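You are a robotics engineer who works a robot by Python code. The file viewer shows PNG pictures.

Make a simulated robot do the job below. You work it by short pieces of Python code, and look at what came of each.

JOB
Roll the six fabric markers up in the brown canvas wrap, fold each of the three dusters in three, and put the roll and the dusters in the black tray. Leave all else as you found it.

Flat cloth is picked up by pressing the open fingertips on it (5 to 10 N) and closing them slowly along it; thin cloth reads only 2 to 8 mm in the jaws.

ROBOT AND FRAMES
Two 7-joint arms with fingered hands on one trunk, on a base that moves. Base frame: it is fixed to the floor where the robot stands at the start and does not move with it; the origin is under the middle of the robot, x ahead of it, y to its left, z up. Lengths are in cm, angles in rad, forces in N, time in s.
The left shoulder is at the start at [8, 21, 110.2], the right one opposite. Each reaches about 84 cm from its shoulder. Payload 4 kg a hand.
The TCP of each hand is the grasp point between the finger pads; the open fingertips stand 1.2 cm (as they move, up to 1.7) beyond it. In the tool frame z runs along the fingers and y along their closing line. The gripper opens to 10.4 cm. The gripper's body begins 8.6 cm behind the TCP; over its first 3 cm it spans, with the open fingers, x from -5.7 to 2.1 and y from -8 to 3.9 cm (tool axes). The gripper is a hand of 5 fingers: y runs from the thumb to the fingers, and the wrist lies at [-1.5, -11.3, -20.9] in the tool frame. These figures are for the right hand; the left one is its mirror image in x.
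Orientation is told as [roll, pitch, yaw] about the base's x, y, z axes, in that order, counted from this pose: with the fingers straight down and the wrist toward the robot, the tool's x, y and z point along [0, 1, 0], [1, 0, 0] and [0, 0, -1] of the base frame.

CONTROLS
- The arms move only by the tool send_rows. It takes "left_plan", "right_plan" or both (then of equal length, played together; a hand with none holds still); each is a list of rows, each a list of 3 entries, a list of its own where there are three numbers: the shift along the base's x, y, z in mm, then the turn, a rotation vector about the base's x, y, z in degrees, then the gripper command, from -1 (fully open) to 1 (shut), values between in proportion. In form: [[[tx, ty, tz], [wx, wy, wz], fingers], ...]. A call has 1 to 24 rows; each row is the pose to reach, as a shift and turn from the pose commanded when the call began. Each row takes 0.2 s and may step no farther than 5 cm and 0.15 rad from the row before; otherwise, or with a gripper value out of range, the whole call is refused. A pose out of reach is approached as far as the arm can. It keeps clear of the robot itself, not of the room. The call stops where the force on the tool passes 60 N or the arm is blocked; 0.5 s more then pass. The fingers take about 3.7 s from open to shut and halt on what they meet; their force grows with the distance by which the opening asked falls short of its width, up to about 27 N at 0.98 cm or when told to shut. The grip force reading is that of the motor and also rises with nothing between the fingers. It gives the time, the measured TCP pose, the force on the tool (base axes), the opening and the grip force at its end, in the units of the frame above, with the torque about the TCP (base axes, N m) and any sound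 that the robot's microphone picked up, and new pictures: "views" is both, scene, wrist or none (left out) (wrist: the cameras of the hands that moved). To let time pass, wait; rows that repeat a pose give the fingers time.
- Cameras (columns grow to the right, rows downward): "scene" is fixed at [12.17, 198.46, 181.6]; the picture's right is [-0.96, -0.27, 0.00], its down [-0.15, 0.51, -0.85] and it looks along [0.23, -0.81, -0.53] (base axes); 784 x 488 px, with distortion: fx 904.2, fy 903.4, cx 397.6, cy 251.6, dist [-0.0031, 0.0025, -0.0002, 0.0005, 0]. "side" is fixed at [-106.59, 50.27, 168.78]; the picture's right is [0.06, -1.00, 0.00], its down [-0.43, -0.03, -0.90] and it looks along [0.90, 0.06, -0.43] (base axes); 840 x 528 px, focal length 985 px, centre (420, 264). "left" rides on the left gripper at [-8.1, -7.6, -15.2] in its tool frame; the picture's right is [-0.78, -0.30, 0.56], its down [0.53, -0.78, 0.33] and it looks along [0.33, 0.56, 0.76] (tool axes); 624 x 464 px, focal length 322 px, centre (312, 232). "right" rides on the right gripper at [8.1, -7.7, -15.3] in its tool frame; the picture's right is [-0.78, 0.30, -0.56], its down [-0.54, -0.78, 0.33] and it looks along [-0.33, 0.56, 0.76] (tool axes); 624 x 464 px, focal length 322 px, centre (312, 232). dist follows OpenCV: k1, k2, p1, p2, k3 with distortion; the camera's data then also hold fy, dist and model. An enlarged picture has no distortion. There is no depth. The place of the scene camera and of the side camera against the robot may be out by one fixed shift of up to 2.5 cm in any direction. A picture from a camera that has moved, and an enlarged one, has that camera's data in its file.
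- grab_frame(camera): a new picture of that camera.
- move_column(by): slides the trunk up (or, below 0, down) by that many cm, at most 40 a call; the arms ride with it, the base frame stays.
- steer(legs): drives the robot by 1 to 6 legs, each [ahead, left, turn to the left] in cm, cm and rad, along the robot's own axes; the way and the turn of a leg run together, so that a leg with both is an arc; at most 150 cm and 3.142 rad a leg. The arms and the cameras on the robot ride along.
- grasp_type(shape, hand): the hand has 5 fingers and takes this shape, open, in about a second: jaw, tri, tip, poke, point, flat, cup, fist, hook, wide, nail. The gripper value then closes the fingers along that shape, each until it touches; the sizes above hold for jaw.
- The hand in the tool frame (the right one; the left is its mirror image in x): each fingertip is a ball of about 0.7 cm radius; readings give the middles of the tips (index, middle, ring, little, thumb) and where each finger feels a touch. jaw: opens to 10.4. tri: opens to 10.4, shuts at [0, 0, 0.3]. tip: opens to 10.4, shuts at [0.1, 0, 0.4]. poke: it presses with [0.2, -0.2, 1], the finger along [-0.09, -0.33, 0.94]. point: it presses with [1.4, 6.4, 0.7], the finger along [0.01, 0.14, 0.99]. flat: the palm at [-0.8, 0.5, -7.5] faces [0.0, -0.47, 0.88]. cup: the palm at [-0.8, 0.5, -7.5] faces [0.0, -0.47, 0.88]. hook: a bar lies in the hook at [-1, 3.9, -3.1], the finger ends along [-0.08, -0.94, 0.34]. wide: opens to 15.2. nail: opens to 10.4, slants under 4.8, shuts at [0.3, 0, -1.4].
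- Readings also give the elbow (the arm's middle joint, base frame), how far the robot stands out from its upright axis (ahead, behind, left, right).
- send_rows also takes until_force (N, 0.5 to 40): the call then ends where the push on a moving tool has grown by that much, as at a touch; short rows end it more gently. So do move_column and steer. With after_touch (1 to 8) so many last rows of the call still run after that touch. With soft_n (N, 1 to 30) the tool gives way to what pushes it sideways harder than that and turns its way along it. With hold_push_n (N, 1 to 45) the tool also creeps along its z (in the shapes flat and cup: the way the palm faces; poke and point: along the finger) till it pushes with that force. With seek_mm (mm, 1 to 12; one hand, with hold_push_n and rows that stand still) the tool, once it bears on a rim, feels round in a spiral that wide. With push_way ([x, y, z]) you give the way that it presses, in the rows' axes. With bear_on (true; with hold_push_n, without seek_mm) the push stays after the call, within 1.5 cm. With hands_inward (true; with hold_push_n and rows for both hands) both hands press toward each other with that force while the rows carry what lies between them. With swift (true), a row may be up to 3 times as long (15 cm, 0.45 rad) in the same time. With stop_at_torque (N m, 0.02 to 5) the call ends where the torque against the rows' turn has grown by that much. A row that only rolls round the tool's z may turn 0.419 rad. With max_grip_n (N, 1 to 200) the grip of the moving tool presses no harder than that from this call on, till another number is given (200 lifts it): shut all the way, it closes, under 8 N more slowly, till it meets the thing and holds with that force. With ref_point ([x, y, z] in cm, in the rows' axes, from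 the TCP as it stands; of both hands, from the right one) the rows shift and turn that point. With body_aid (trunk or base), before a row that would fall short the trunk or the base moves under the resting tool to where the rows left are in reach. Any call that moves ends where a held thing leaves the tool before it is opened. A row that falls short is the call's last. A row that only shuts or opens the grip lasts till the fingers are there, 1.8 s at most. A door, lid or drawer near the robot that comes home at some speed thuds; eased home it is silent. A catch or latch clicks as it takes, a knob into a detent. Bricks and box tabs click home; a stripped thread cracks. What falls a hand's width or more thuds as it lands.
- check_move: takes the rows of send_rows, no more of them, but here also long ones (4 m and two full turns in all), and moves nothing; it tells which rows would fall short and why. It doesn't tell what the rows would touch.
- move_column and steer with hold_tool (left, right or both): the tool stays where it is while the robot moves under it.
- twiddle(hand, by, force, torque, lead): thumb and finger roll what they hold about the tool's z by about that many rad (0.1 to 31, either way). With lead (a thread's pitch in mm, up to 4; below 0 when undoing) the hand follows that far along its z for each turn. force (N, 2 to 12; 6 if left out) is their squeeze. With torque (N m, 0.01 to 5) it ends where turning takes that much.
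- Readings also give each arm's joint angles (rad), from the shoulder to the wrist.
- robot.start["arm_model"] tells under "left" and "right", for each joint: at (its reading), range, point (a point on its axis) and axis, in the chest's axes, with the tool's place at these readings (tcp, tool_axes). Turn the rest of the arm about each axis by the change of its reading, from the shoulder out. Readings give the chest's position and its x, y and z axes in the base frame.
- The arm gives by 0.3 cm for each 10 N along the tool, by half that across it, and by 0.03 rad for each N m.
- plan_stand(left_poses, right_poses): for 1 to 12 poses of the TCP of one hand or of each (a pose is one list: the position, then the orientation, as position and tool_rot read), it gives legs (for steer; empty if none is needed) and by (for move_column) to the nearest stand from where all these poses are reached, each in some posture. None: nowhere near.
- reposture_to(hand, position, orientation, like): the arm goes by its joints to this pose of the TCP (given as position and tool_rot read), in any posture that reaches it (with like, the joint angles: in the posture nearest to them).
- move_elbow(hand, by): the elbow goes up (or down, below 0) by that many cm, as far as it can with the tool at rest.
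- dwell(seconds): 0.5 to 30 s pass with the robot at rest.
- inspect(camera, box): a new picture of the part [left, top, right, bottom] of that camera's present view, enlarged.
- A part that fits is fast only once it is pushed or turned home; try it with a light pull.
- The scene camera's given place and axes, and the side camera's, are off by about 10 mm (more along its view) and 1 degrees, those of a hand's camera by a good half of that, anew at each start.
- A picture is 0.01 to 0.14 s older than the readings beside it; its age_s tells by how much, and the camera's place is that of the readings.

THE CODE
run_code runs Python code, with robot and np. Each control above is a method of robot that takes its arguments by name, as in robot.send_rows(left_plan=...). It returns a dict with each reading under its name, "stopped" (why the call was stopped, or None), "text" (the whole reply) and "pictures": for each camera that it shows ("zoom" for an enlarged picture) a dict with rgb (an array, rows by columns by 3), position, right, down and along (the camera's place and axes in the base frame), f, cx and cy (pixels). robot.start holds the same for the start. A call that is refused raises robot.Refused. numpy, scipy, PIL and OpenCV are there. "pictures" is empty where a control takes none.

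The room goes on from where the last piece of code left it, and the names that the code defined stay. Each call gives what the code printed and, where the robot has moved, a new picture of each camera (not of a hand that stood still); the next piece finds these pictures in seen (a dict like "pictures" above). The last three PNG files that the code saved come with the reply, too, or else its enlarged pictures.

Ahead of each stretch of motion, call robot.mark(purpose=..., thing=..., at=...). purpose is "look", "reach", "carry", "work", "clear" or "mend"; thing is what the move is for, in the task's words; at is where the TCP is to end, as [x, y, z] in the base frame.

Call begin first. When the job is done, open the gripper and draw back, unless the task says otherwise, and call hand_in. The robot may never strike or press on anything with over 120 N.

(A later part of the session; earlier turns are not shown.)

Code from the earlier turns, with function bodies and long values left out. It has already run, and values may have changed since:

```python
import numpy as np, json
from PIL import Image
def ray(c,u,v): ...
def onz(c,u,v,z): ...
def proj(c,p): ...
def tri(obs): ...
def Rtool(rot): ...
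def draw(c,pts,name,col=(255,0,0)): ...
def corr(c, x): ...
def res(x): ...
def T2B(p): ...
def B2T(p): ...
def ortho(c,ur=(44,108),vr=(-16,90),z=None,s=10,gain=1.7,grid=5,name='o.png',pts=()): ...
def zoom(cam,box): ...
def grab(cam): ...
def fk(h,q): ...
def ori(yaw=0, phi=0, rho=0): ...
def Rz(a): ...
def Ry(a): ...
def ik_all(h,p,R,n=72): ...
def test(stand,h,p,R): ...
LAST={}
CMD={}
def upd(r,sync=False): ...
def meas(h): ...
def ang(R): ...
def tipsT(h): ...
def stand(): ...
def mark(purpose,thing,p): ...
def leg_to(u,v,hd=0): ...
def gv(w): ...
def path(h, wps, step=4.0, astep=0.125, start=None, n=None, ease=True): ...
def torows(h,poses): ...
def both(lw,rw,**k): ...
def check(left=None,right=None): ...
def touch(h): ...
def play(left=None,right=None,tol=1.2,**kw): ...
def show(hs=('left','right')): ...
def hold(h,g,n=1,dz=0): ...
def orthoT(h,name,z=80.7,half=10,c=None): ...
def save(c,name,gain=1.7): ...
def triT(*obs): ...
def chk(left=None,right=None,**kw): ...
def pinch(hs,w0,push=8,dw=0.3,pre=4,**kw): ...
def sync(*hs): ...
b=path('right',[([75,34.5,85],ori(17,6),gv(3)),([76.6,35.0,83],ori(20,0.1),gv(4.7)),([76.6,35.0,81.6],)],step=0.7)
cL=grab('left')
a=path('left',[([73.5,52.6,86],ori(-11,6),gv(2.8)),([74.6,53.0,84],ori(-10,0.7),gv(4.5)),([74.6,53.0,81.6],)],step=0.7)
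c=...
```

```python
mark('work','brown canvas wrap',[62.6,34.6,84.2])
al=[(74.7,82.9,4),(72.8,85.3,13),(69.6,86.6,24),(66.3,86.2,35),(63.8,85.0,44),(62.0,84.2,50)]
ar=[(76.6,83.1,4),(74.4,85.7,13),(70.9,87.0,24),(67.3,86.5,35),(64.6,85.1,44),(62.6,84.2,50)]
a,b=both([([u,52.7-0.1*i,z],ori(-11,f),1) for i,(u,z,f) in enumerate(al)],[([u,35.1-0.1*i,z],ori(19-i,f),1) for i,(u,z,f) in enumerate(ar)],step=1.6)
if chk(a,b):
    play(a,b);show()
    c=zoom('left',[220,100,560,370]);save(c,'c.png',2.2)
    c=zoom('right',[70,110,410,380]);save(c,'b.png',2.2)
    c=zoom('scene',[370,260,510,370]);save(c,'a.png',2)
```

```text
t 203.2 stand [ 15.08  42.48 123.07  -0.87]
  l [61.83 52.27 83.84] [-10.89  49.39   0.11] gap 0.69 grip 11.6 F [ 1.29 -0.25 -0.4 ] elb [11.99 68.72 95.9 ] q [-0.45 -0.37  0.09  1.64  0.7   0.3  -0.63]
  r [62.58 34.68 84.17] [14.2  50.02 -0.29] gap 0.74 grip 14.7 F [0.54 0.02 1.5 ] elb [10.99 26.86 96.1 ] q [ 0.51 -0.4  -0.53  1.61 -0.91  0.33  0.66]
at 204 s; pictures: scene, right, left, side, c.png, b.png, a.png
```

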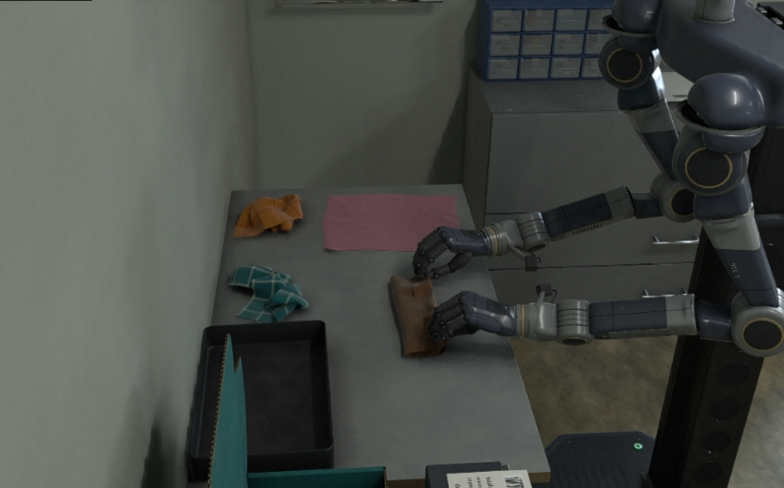

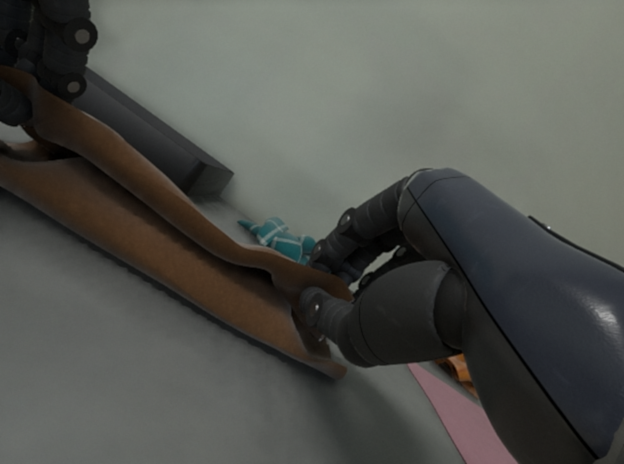

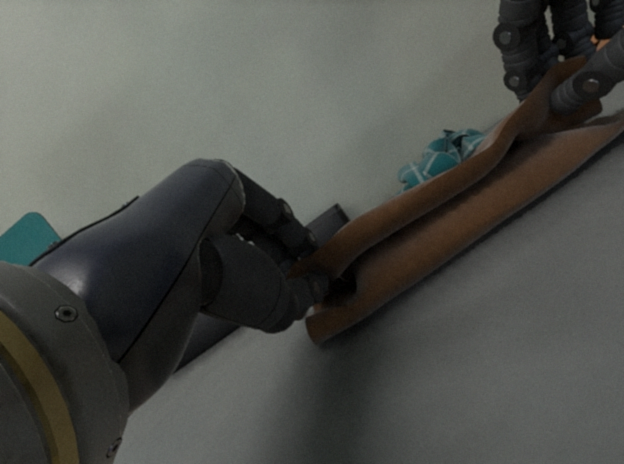

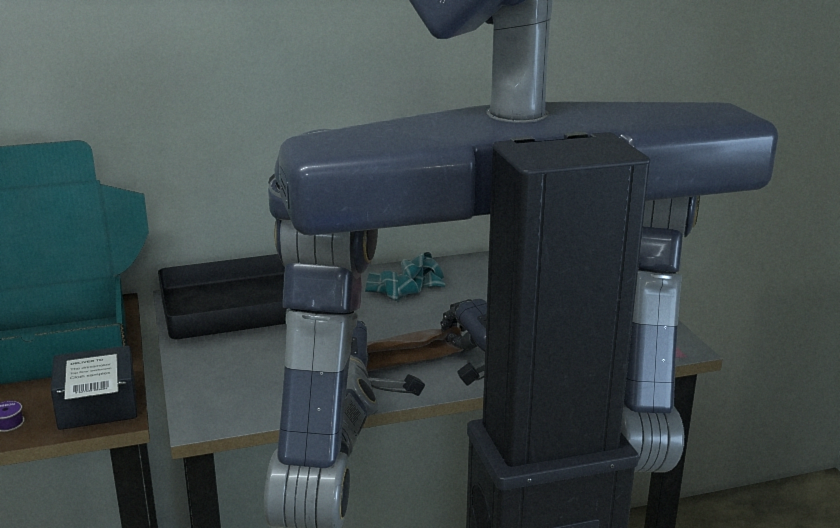

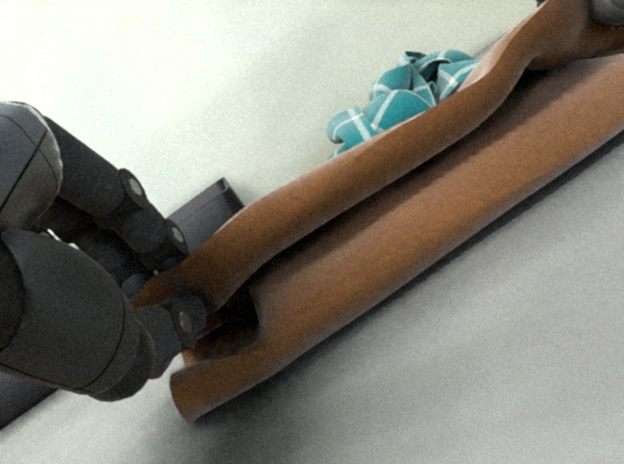

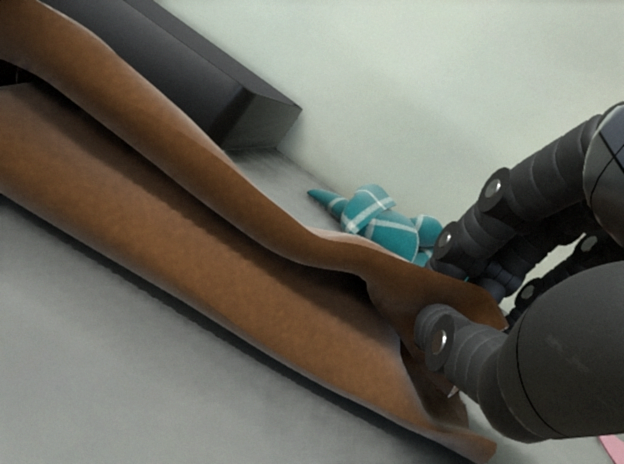

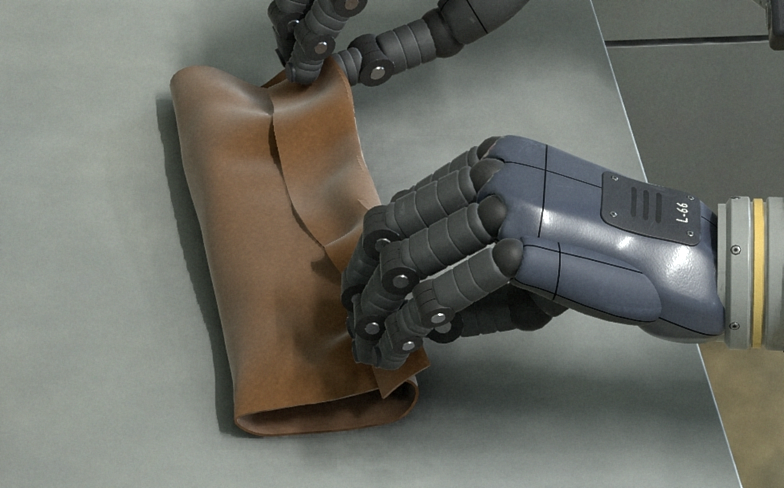

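```python
sync()
a,b=both([([60.3,52.3,83.5],),([59.3,52.3,82.9],)],[([60.8,34.7,83.7],),([59.2,34.7,82.9],)],step=1)
if chk(a,b):
    play(a,b);show()
    c=zoom('left',[220,100,560,370]);save(c,'c.png',2.2)
    c=zoom('right',[70,110,410,380]);save(c,'b.png',2.2)
    c=zoom('scene',[370,260,510,370]);save(c,'a.png',2)
```

```text
t 205.2 stand [ 15.08  42.47 123.07  -0.87]
  l [59.28 52.25 82.79] [-10.89  49.27   0.11] gap 0.69 grip 12.1 F [0.81 0.77 0.4 ] elb [10.43 69.71 96.8 ] q [-0.46 -0.44  0.05  1.64  0.69  0.38 -0.61]
  r [59.21 34.66 82.87] [14.2  50.02 -0.29] gap 0.74 grip 15.2 F [-0.69  1.63  2.6 ] elb [ 8.5  28.51 97.7 ] q [ 0.51 -0.51 -0.47  1.61 -0.9   0.43  0.59]
at 205 s; pictures: scene, right, left, side, c.png, b.png, a.png
```

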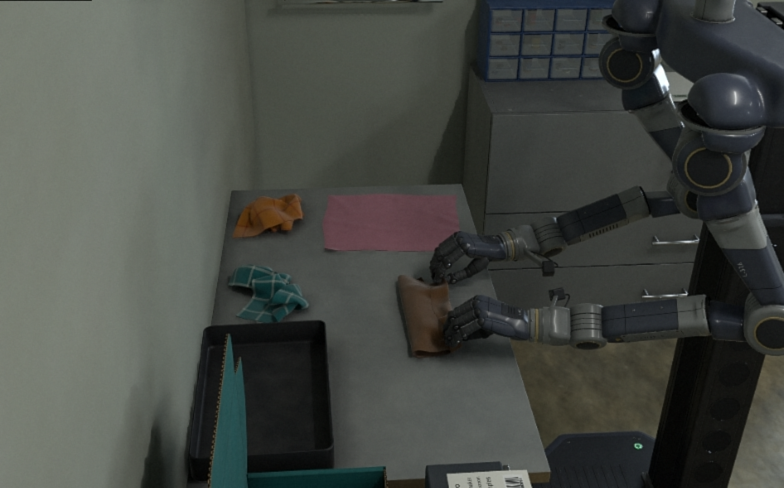

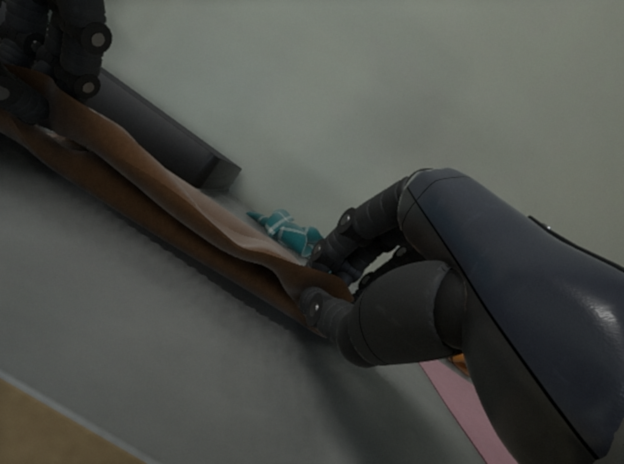

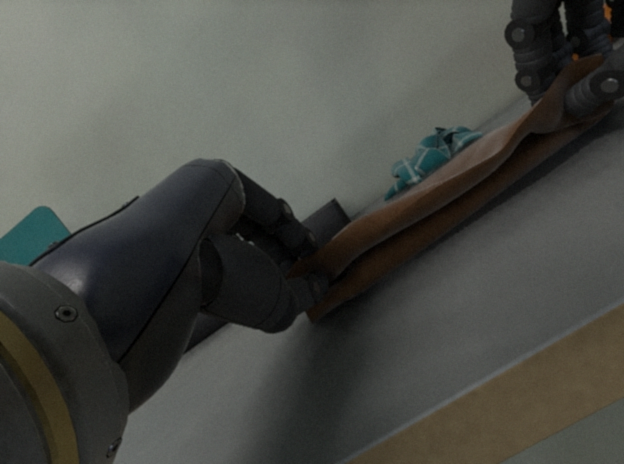

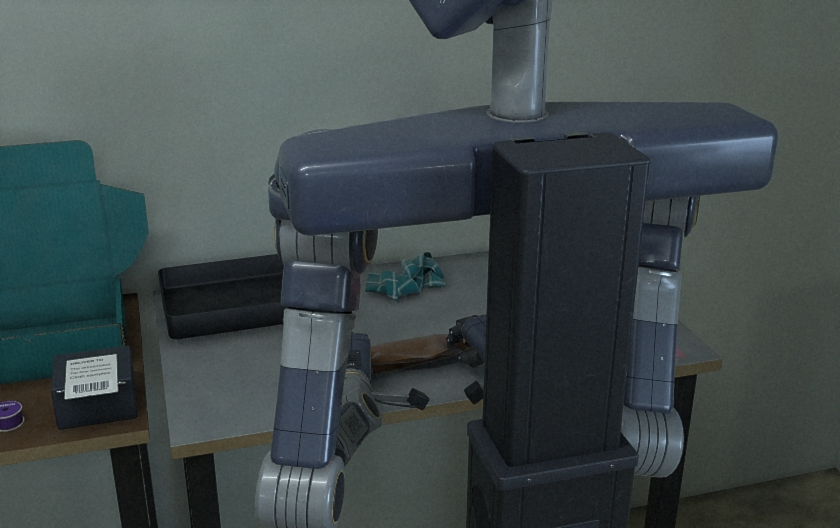

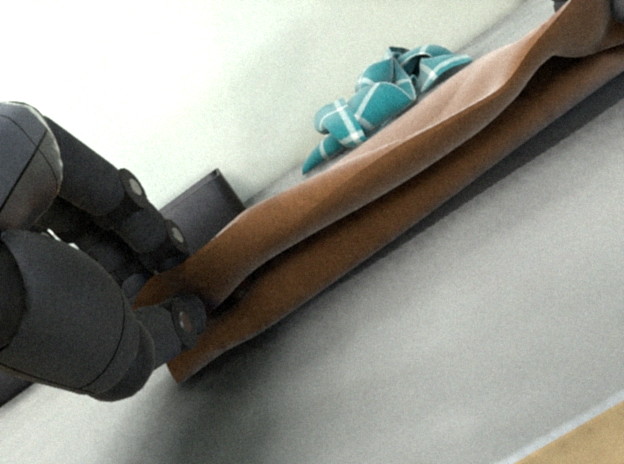

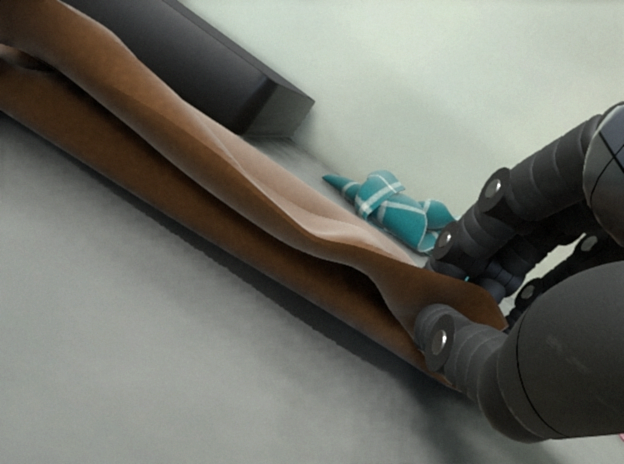

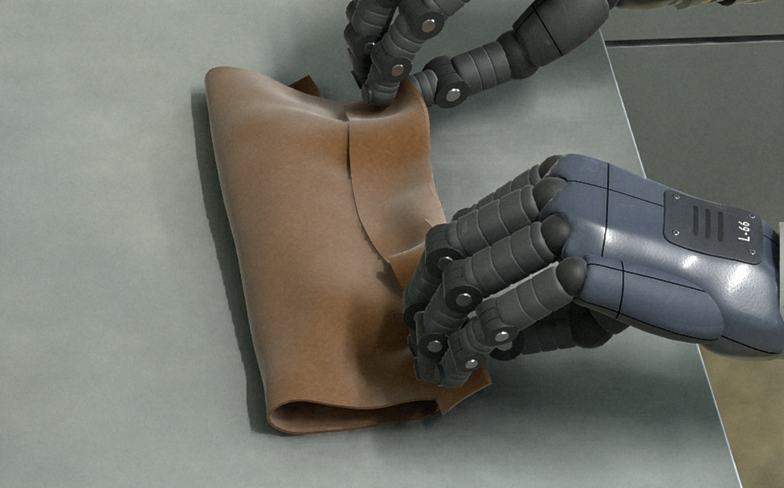

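```python
mark('clear','brown canvas wrap',[54,34.7,87])
pl,Rl=CMD['left'];pr,Rr_=CMD['right']
a=[(pl+[-0.2,0,0.1],Rl,gv(1.4)),(pl+[-0.5,0,0.2],Rl,gv(2.0))];b=[(pr+[-0.2,0,0.1],Rr_,gv(1.4)),(pr+[-0.5,0,0.2],Rr_,gv(2.0))]
a+=path('left',[([55,52.5,83.4],ori(-11,44),gv(2.2)),([54.5,52.5,87],ori(-11,28),gv(2.2))],start=a[-1],step=1.5,n=7)
b+=path('right',[([55,34.3,83.4],ori(14,44),gv(2.2)),([54.5,34,87],ori(12,28),gv(2.2))],start=b[-1],step=1.5,n=7)
if chk(a,b):
    play(a,b);show()
    c=zoom('left',[220,20,560,290]);save(c,'c.png',2.2)
    c=zoom('right',[70,20,410,290]);save(c,'b.png',2.2)
    c=zoom('scene',[370,260,510,370]);save(c,'a.png',2)
```

```text
t 208.7 stand [ 15.08  42.48 123.1   -0.87]
  l [54.52 52.41 86.89] [-10.78  28.07  -0.11] gap 2.37 grip 0.1 F [-1.23  0.13 -1.1 ] elb [  5.22  56.17 100.3 ] q [ 0.42 -0.65 -0.44  2.1   0.26 -0.42 -0.57]
  r [54.55 33.96 87.03] [11.74 28.02  0.23] gap 2.16 grip 0.0 F [-0.13 -1.55 -1.7 ] elb [ 9.81 12.72 97.4 ] q [-0.59 -0.47  0.03  2.07 -0.58 -0.57  0.67]
at 209 s; pictures: scene, right, left, side, c.png, b.png, a.png
```

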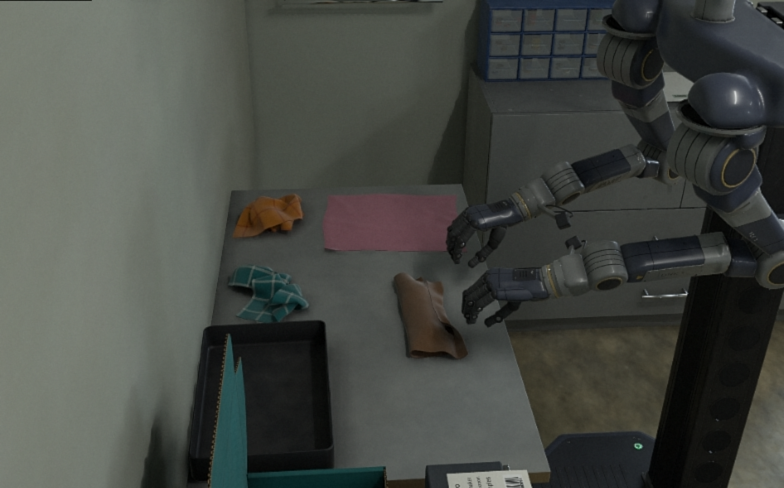

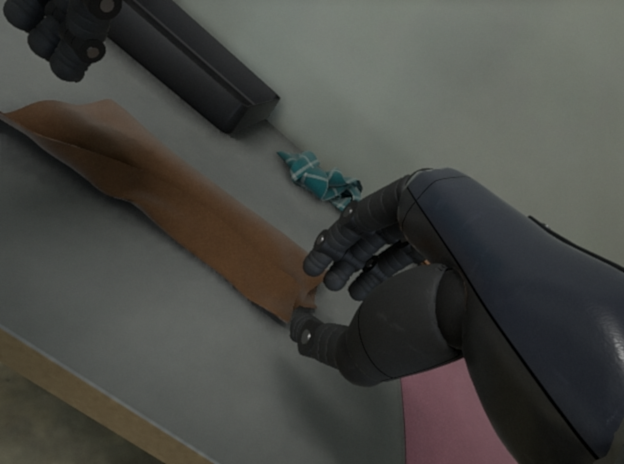

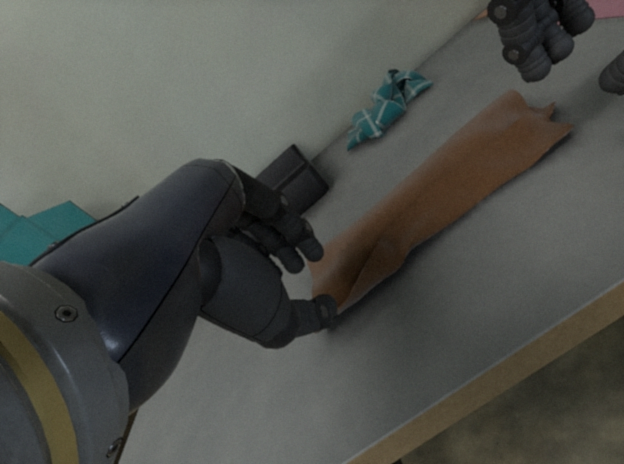

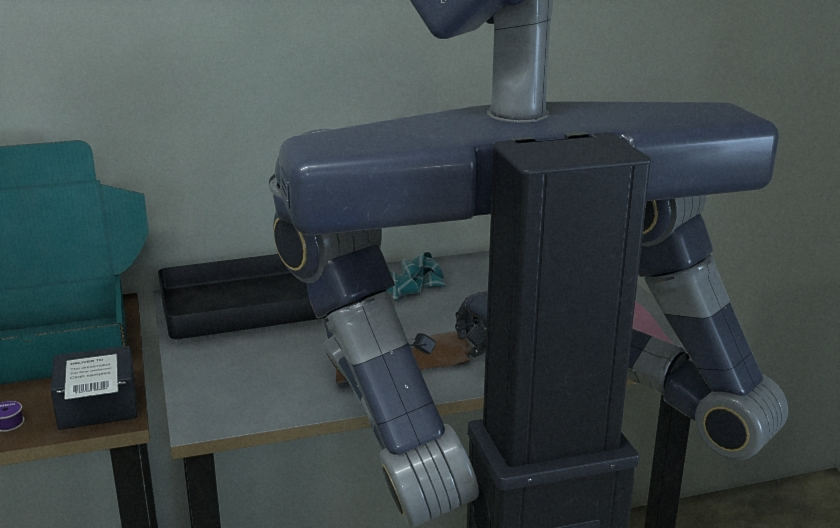

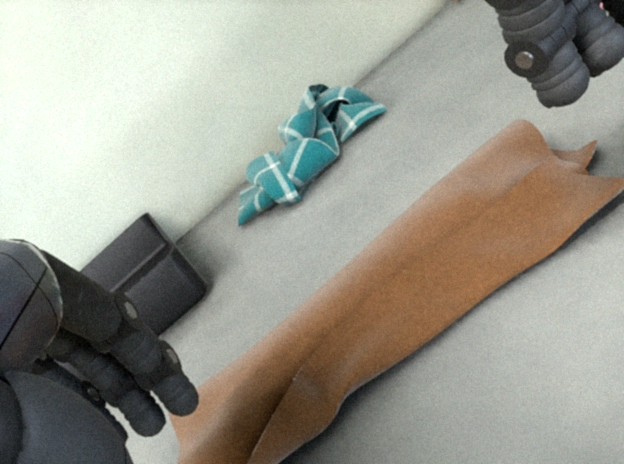

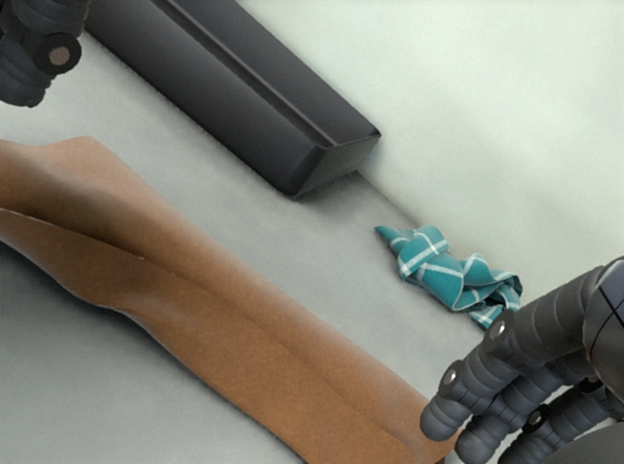

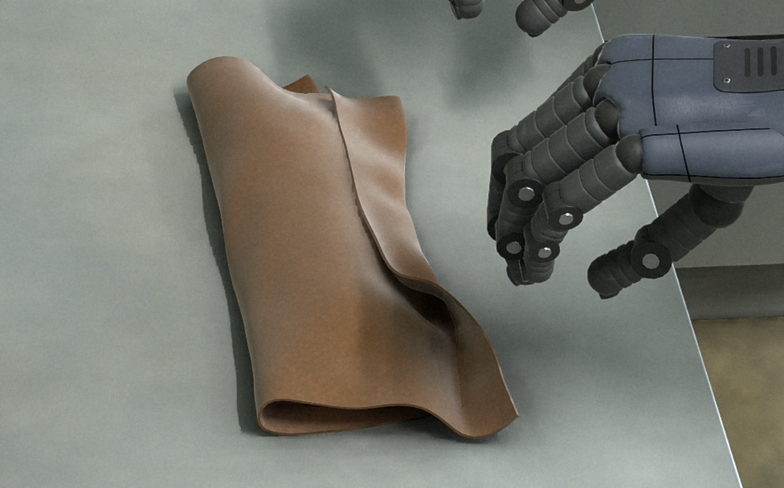

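```python
cC=zoom('scene',[380,265,480,365]);cL=grab('left');cR=grab('right')
im=[ortho(c_,ur=(52,74),vr=(27,59),z=z_,s=20,grid=2,name=None) for c_,z_ in [(cC,82.6),(cC,80.3),(cL,82.6),(cR,82.6)]]
Image.fromarray(np.vstack([np.hstack(im[:2]),np.hstack(im[2:])])).save('a.png')
```

```text
at 209 s; pictures: a.png
```

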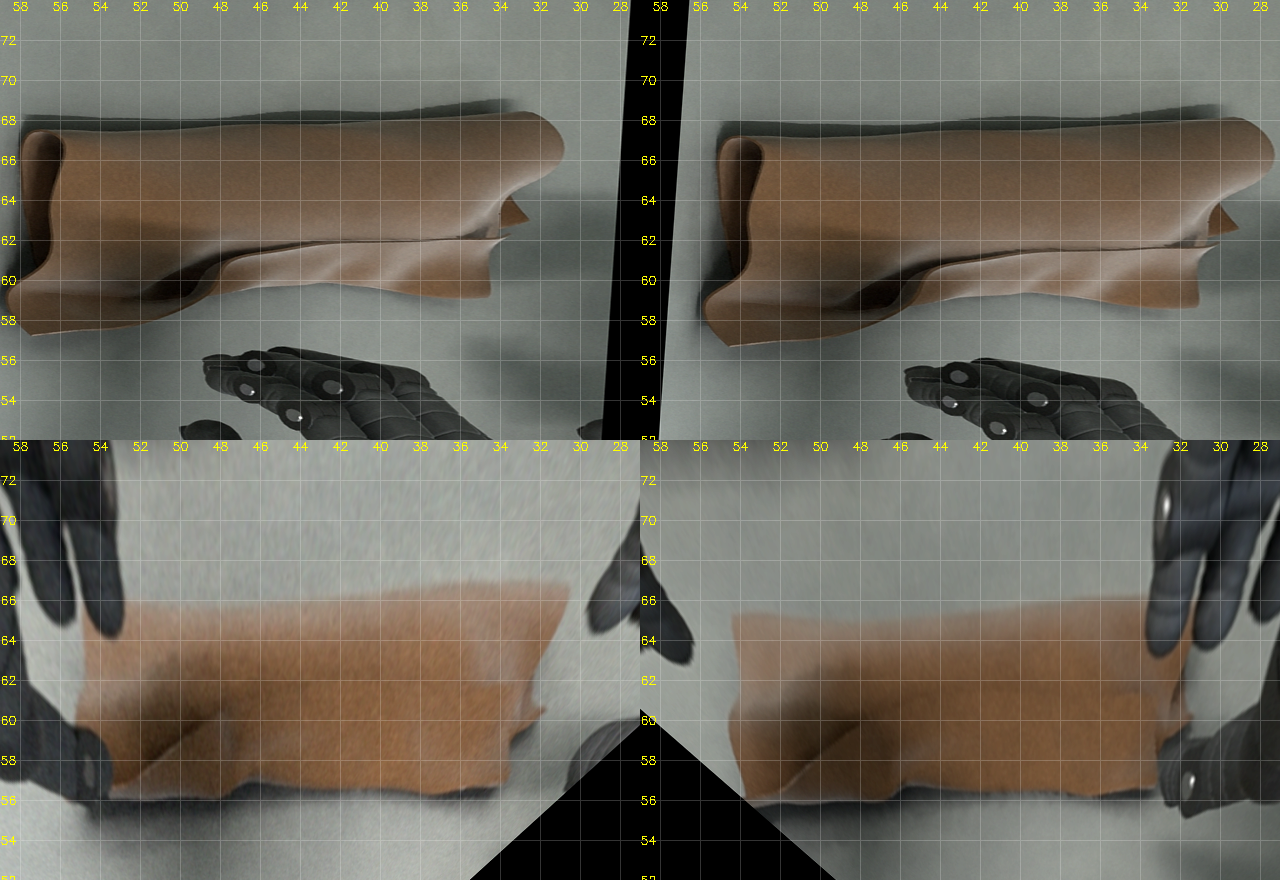

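```python
c=zoom('scene',[130,170,640,488])
ortho(c,name='o.png')
show(['left','right'])
```

```text
t 208.7 stand [ 15.08  42.48 123.1   -0.87]
  l [54.52 52.41 86.89] [-10.78  28.07  -0.11] gap 2.37 grip 0.1 F [-1.23  0.13 -1.1 ] elb [  5.22  56.17 100.3 ] q [ 0.42 -0.65 -0.44  2.1   0.26 -0.42 -0.57]
  r [54.55 33.96 87.03] [11.74 28.02  0.23] gap 2.16 grip 0.0 F [-0.13 -1.55 -1.7 ] elb [ 9.81 12.72 97.4 ] q [-0.59 -0.47  0.03  2.07 -0.58 -0.57  0.67]
at 209 s; pictures: o.png
```

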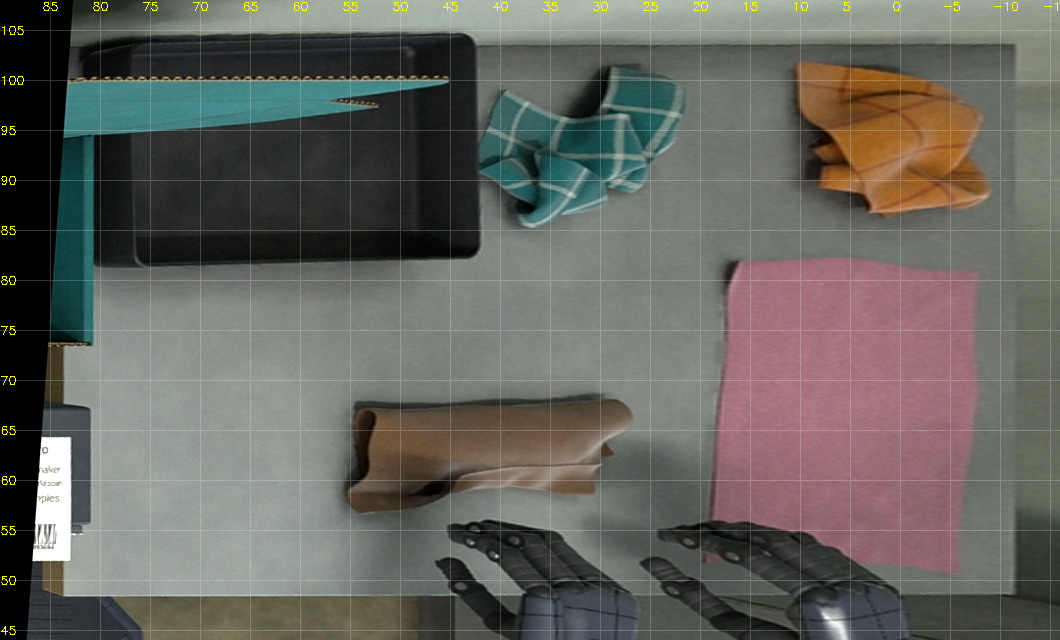

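```python
cl=grab('left');cr=grab('right')
save(cl,'l.png');save(cr,'r.png')
p=proj(grab('scene'),np.array([63,43,81.]));print(p)
c=zoom('scene',[int(p[0]-70),int(p[1]-44),int(p[0]+70),int(p[1]+44)]);save(c,'z.png')
```

```text
[362.82 249.67]
at 209 s; pictures: l.png, r.png, z.png
```

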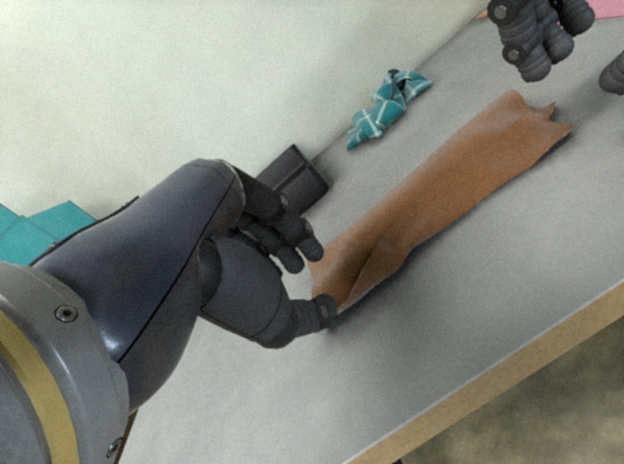

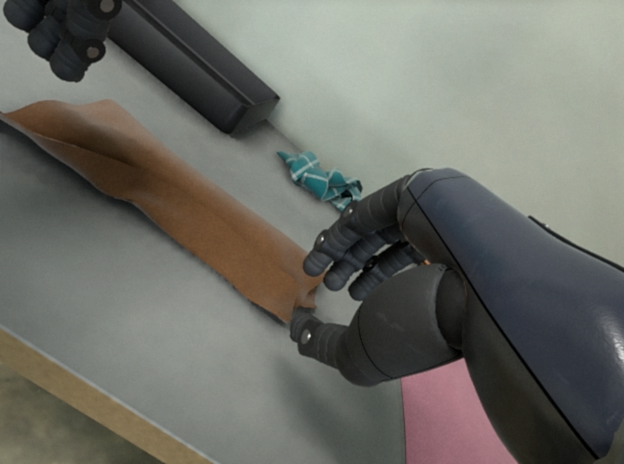

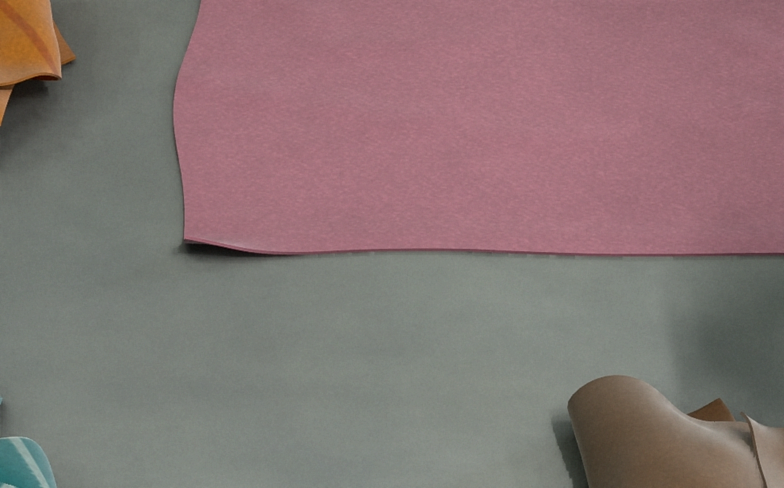

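```python
def zat(cam,pT,half=70,name=None,gain=1.7):
    c0=grab(cam);H,W=c0['rgb'].shape[:2];p=proj(c0,T2B(pT));hh=half*H/W
    x=float(np.clip(p[0],half,W-half));y=float(np.clip(p[1],hh,H-hh))
    c=zoom(cam,[int(x-half),int(y-hh),int(x+half),int(y+hh)])
    if name:save(c,name,gain)
    return c
cs=zat('scene',(63,43,81),70,'z.png')
cl=zat('left',(63,43,81),170,'l.png')
cr=zat('right',(63,43,81),170,'r.png')
```

```text
at 209 s; pictures: z.png, l.png, r.png
```

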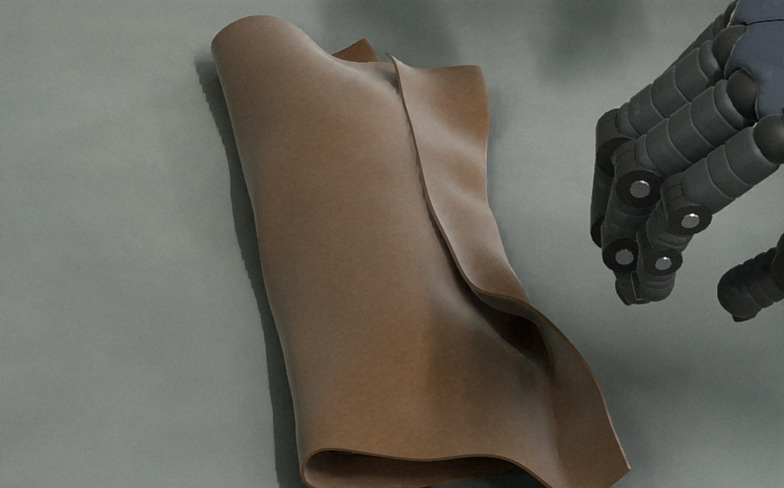

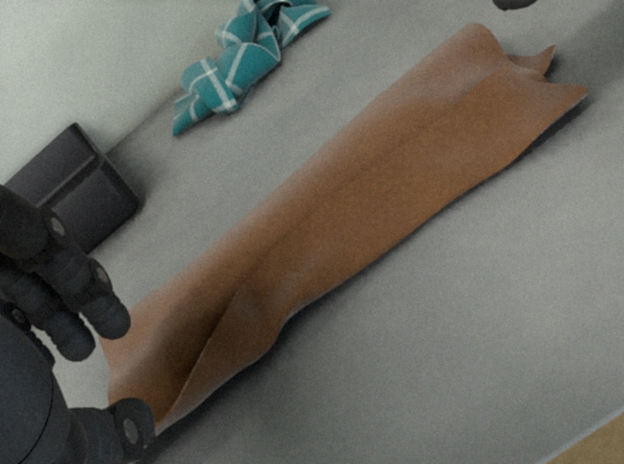

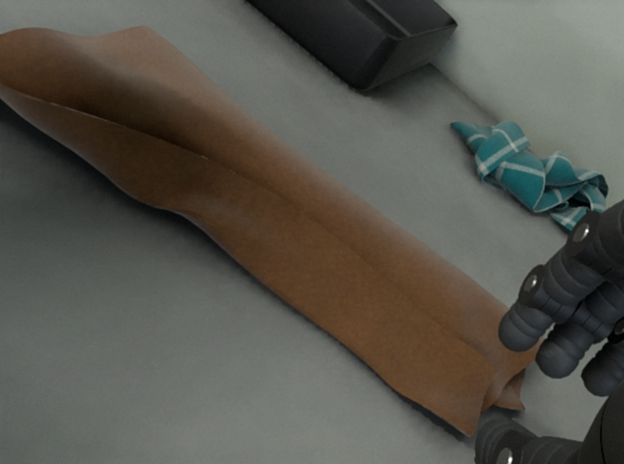

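```python
def curve_tri(cA,ptsA,cB,ptsB):
    # for each point in A find best match along polyline in B
    ptsB=np.array(ptsB,float);dd=np.r_[0,np.cumsum(np.linalg.norm(np.diff(ptsB,axis=0),axis=1))]
    tt=np.linspace(0,dd[-1],300);PB=np.stack([np.interp(tt,dd,ptsB[:,0]),np.interp(tt,dd,ptsB[:,1])],1)
    for a in ptsA:
        res=[triT((cA,*a),(cB,*b)) for b in PB];e=[np.max(np.abs(r[1])) for r in res];k=int(np.argmin(e))
        print(a,res[k][0],round(e[k],2),PB[k].round())
hemS=[(388,54),(403,90),(415,140),(425,190),(445,245),(472,288),(525,305),(570,345),(605,410),(630,468)]
hemR=[(0,90),(50,104),(130,130),(205,158),(280,197),(350,248),(420,305),(490,358)]
curve_tri(cs,hemS[:8],cr,hemR)
hemL=[(160,428),(190,380),(215,330),(243,287),(270,240),(330,192),(400,145),(450,105),(497,68)]
curve_tri(cs,hemS,cl,hemL)
cd=zat('side',(63,43,81),80,'s.png')
print(cs['position'],B2T(cs['position']),B2T(cl['position']),B2T(cr['position']))
```

```text
(388, 54) [62.18 33.37 82.3 ] 0.11 [490. 358.]
(403, 90) [61.93 35.51 82.31] 0.01 [454. 331.]
(415, 140) [61.86 38.58 82.31] 0.0 [399. 288.]
(425, 190) [61.86 41.6  82.33] 0.01 [343. 243.]
(445, 245) [61.55 44.82 82.34] 0.01 [277. 195.]
(472, 288) [60.91 47.09 82.19] 0.01 [220. 166.]
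(525, 305) [59.37 48.59 82.52] 0.01 [164. 143.]
(570, 345) [58.15 50.57 82.32] 0.0 [ 89. 117.]
(388, 54) [62.21 33.23 82.33] 0.0 [492.  72.]
(403, 90) [61.97 35.75 82.49] 0.0 [444. 110.]
(415, 140) [61.91 38.99 82.6 ] 0.0 [381. 158.]
(425, 190) [61.95 42.32 82.84] 0.01 [317. 203.]
(445, 245) [61.64 45.42 82.79] 0.01 [264. 250.]
(472, 288) [60.96 47.27 82.35] 0.01 [243. 288.]
(525, 305) [59.42 48.83 82.72] 0.01 [222. 320.]
(570, 345) [58.2  50.79 82.49] 0.0 [197. 366.]
(605, 410) [57.4  53.41 81.81] 0.0 [163. 424.]
(630, 468) [57.25 54.23 80.93] 0.86 [160. 428.]
[ 14.33 197.68 180.96] [ 80.72 181.01 180.96] [37.89 47.31 97.26] [40.05 39.04 96.6 ]
at 209 s; pictures: s.png
```

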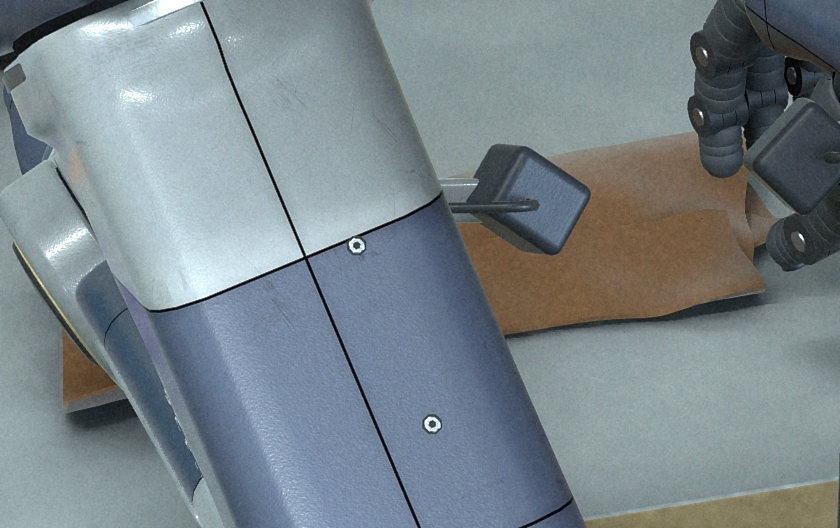

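```python
L,R_=both([((57.0,46,87.0),ori(-6,14),gv(5)),((59.3,37.5,85.3),ori(0,-1),gv(7))],
          [((55.0,24,89.5),ori(10,22),None),((55.5,15,92),ori(8,15),gv(3))])
if chk(L,R_):
    mark('reach','canvas wrap',(59.3,37.5,85.3))
    play(L,R_);show();print(tipsT('left'))
cs=zat('scene',(61,42,82),80,'z.png')
```

```text
t 211.3 stand [ 15.09  42.47 123.1   -0.87]
  l [59.29 37.41 85.2 ] [-0.06 -0.97  0.29] gap 6.81 grip 0.0 F [ 0.35  2.74 -2.5 ] elb [38.23 65.71 97.1 ] q [ 0.06  0.55 -1.15  1.62 -0.07 -1.56  1.1 ]
  r [55.55 14.9  91.98] [ 8.13 15.13  0.17] gap 2.94 grip 0.1 F [ 1.2  -0.22  0.1 ] elb [ 11.36   3.76 101.5 ] q [-1.08 -0.74  1.15  2.2   0.61 -0.87  0.09]
[[63.49 36.86 84.76]
 [63.53 38.53 84.73]
 [63.49 40.2  85.16]
 [63.62 41.63 86.47]
 [55.01 37.42 84.94]]
at 211 s; pictures: scene, right, left, side, z.png
```

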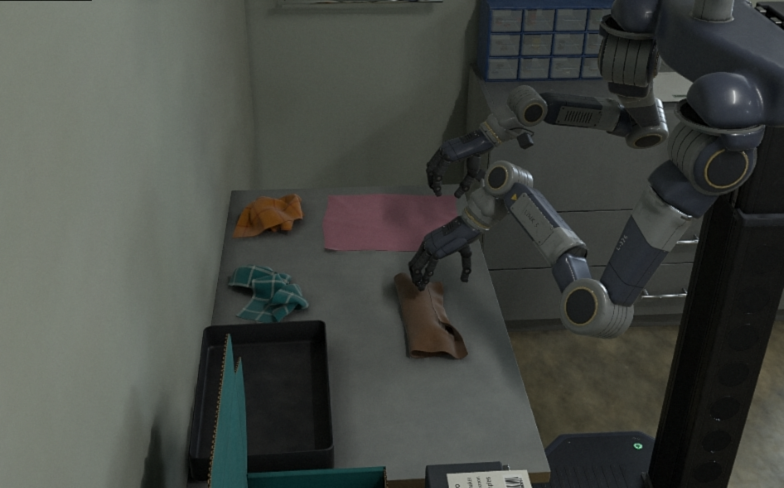

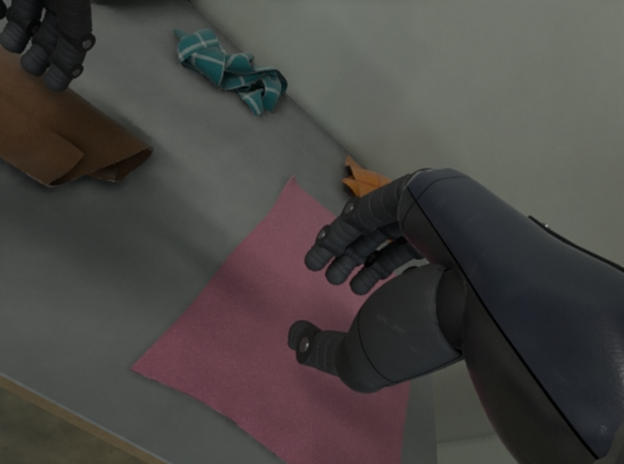

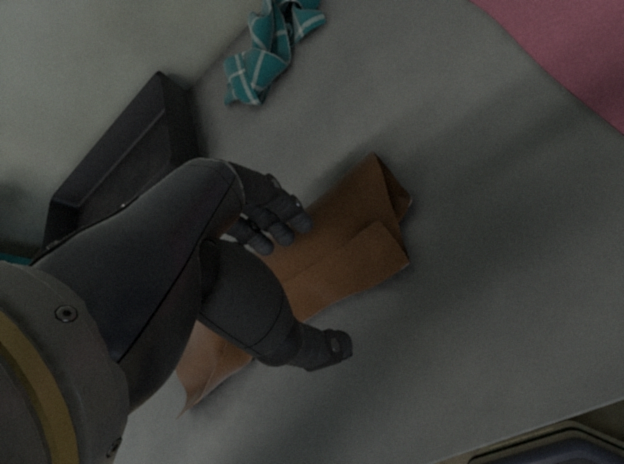

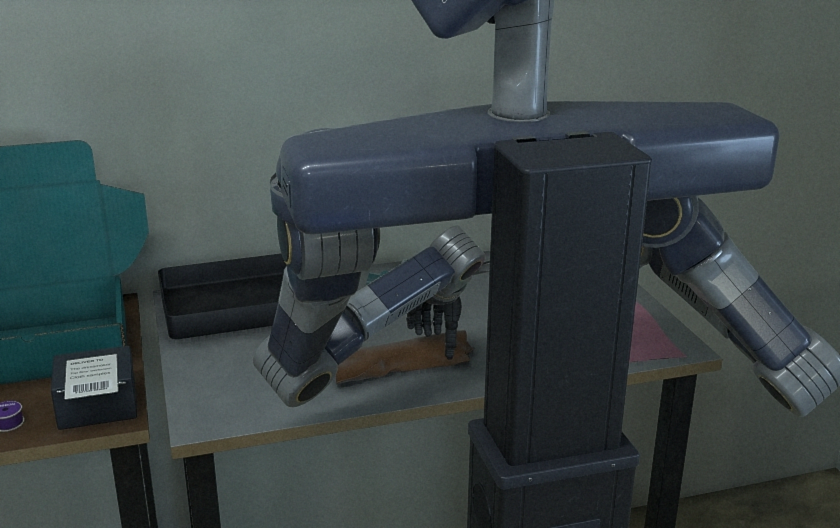

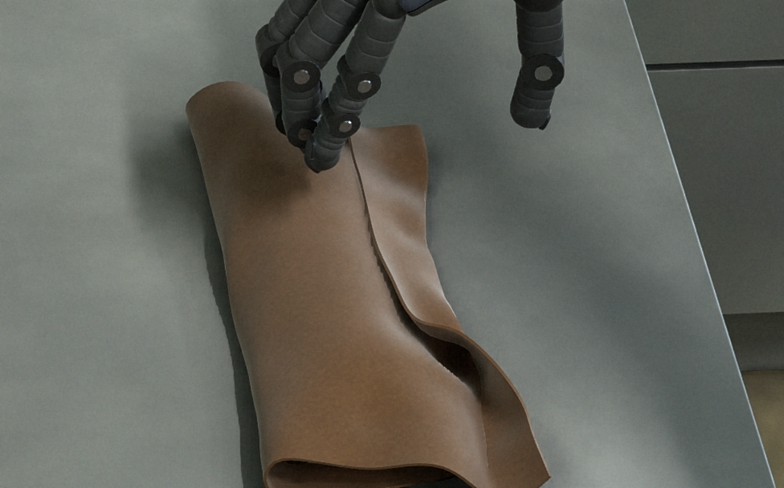

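```python
R0=ori(0,-1)
ball=[(63.1,83.2),(62.3,82.7),(61.3,82.55),(60.2,82.05),(59,81.5),(55.8,81.35)]
L=path('left',[((u-4.2,37.5,z+0.45),R0,None) for u,z in ball],step=0.8)
print(len(L))
if chk(L):
    mark('work','canvas wrap',L[-1][0])
    play(L);show(['left'])
cs=zat('scene',(61,42,82),80,'z.png')
```

```text
13
t 214.3 stand [ 15.08  42.47 123.06  -0.87]
  l [51.67 37.44 81.68] [-0.06 -0.92  0.17] gap 6.85 grip 0.0 F [ 2.78  0.91 -0.9 ] elb [31.45 66.36 94.3 ] q [ 0.16  0.3  -1.32  1.73 -0.29 -1.56  1.16]
at 214 s; pictures: scene, left, side, z.png
```

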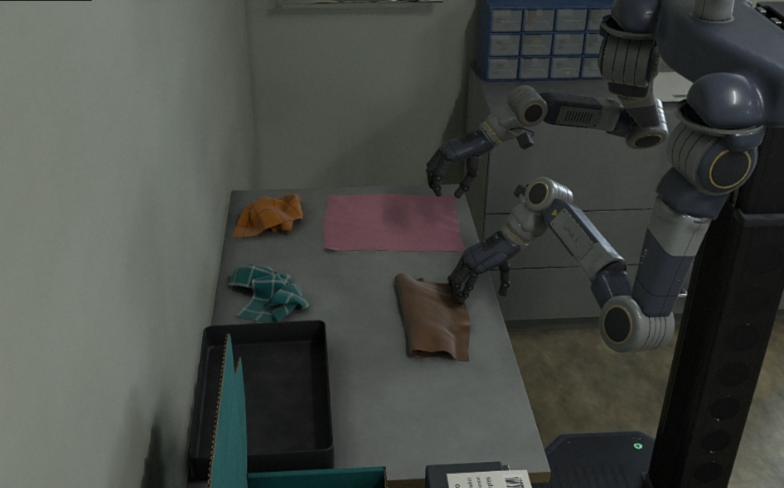

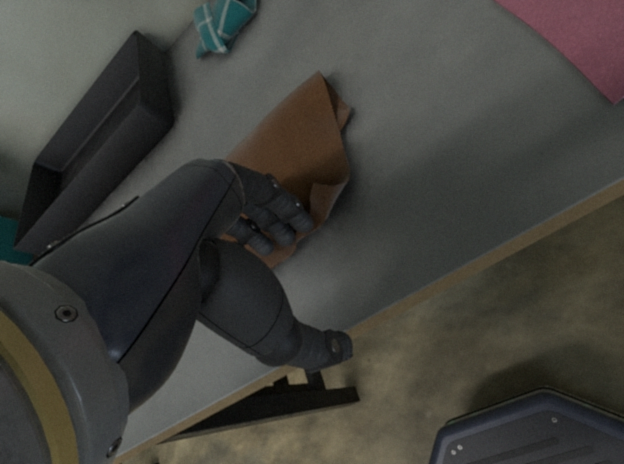

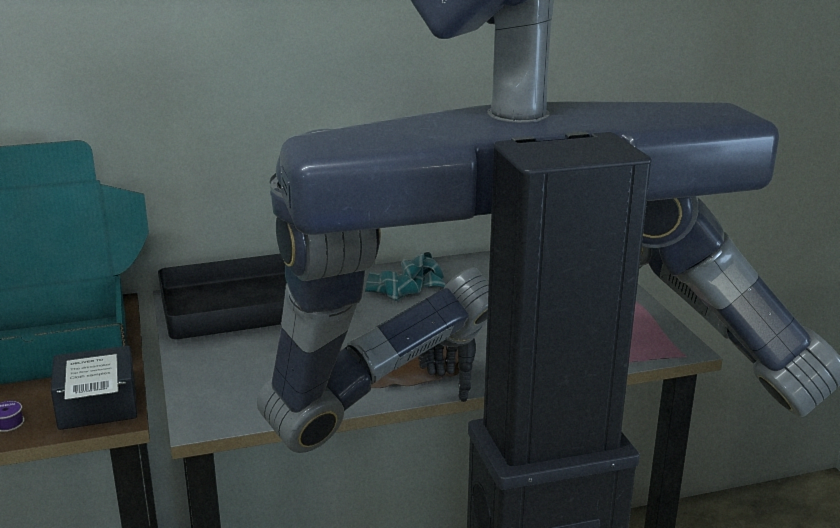

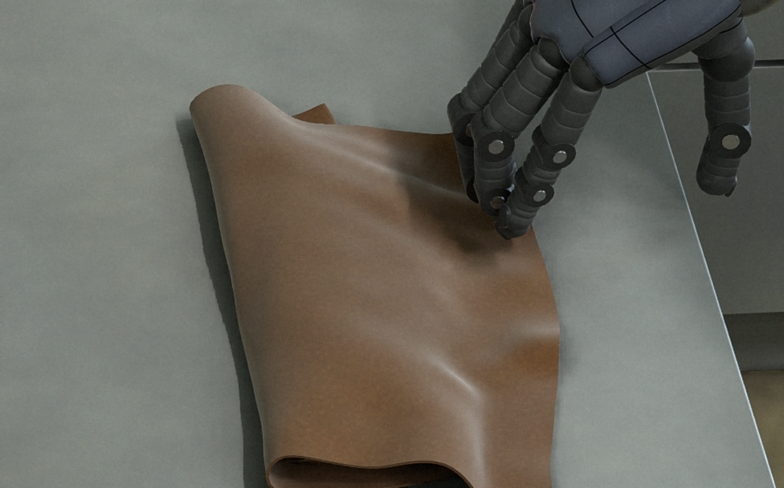

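```python
cl=zat('left',(57,36,81),100,'l.png',2.2);cr=zat('right',(60,38,81),120,'r.png',2.0)
for h in ('left','right'):print(h,[ (np.round(j['range'],2).tolist()) for j in robot.start['arm_model'][h]['joints']] if 'joints' in robot.start['arm_model'][h] else robot.start['arm_model'][h])
```

```text
left {'at': [1.73049, 1.25611, -0.43022, 1.16885, 1.20969, -1.95058, -0.82851], 'range': [[-1.8675, 1.8675], [-1.15192, 2.16421], [-2.56563, 2.56563], [0.03491, 2.56563], [-2.86234, 2.86234], [-2.00713, 2.00713], [-3.00197, 3.00197]], 'point': [[7.86, 20.72, 7.07], [7.87, 20.74, 0.07], [6.51, 29.19, -2.7], [2.61, 48.24, -10.89], [5.84, 53.33, -3.15], [11.51, 67.25, 10.64], [15.73, 67.26, 5.06]], 'axis': [[-0.0012, -0.0024, 1.0], [0.9873, 0.159, 0.0016], [0.1508, -0.9395, 0.3074], [0.9183, 0.018, -0.3955], [-0.2779, -0.6823, -0.6762], [0.5882, -0.6774, 0.4418], [-0.6023, -0.0024, 0.7982]], 'slides': [False, False, False, False, False, False, False], 'tcp': [22.87, 65.81, -10.28], 'tool_axes': [[0.0001, 1.0, 0.0031], [1.0, -0.0001, 0.0006], [0.0006, 0.0031, -1.0]]}
right {'at': [-1.39207, 0.91595, 0.81751, 1.87902, -0.97197, -1.70205, 0.03194], 'range': [[-1.8675, 1.8675], [-1.15192, 2.16421], [-2.56563, 2.56563], [0.03491, 2.56563], [-2.86234, 2.86234], [-2.00713, 2.00713], [-3.00197, 3.00197]], 'point': [[7.86, -21.28, 6.97], [7.87, -21.26, -0.03], [9.14, -14.22, -5.49], [10.54, 1.64, -19.33], [16.61, 0.25, -11.76], [31.11, 0.84, 2.58], [35.34, 0.86, -3.0]], 'axis': [[0.0012, 0.0024, -1.0], [0.9841, -0.1777, 0.0008], [0.1417, 0.782, -0.607], [0.5949, -0.5573, -0.5792], [0.7109, 0.0286, 0.7027], [0.0256, -0.9996, 0.0148], [0.6038, 0.0036, -0.7971]], 'slides': [False, False, False, False, False, False, False], 'tcp': [42.51, 2.43, -18.31], 'tool_axes': [[-0.0001, 1.0, 0.0045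], [1.0, 0.0001, 0.0025], [0.0025, 0.0045, -1.0]]}
at 214 s; pictures: l.png, r.png
```

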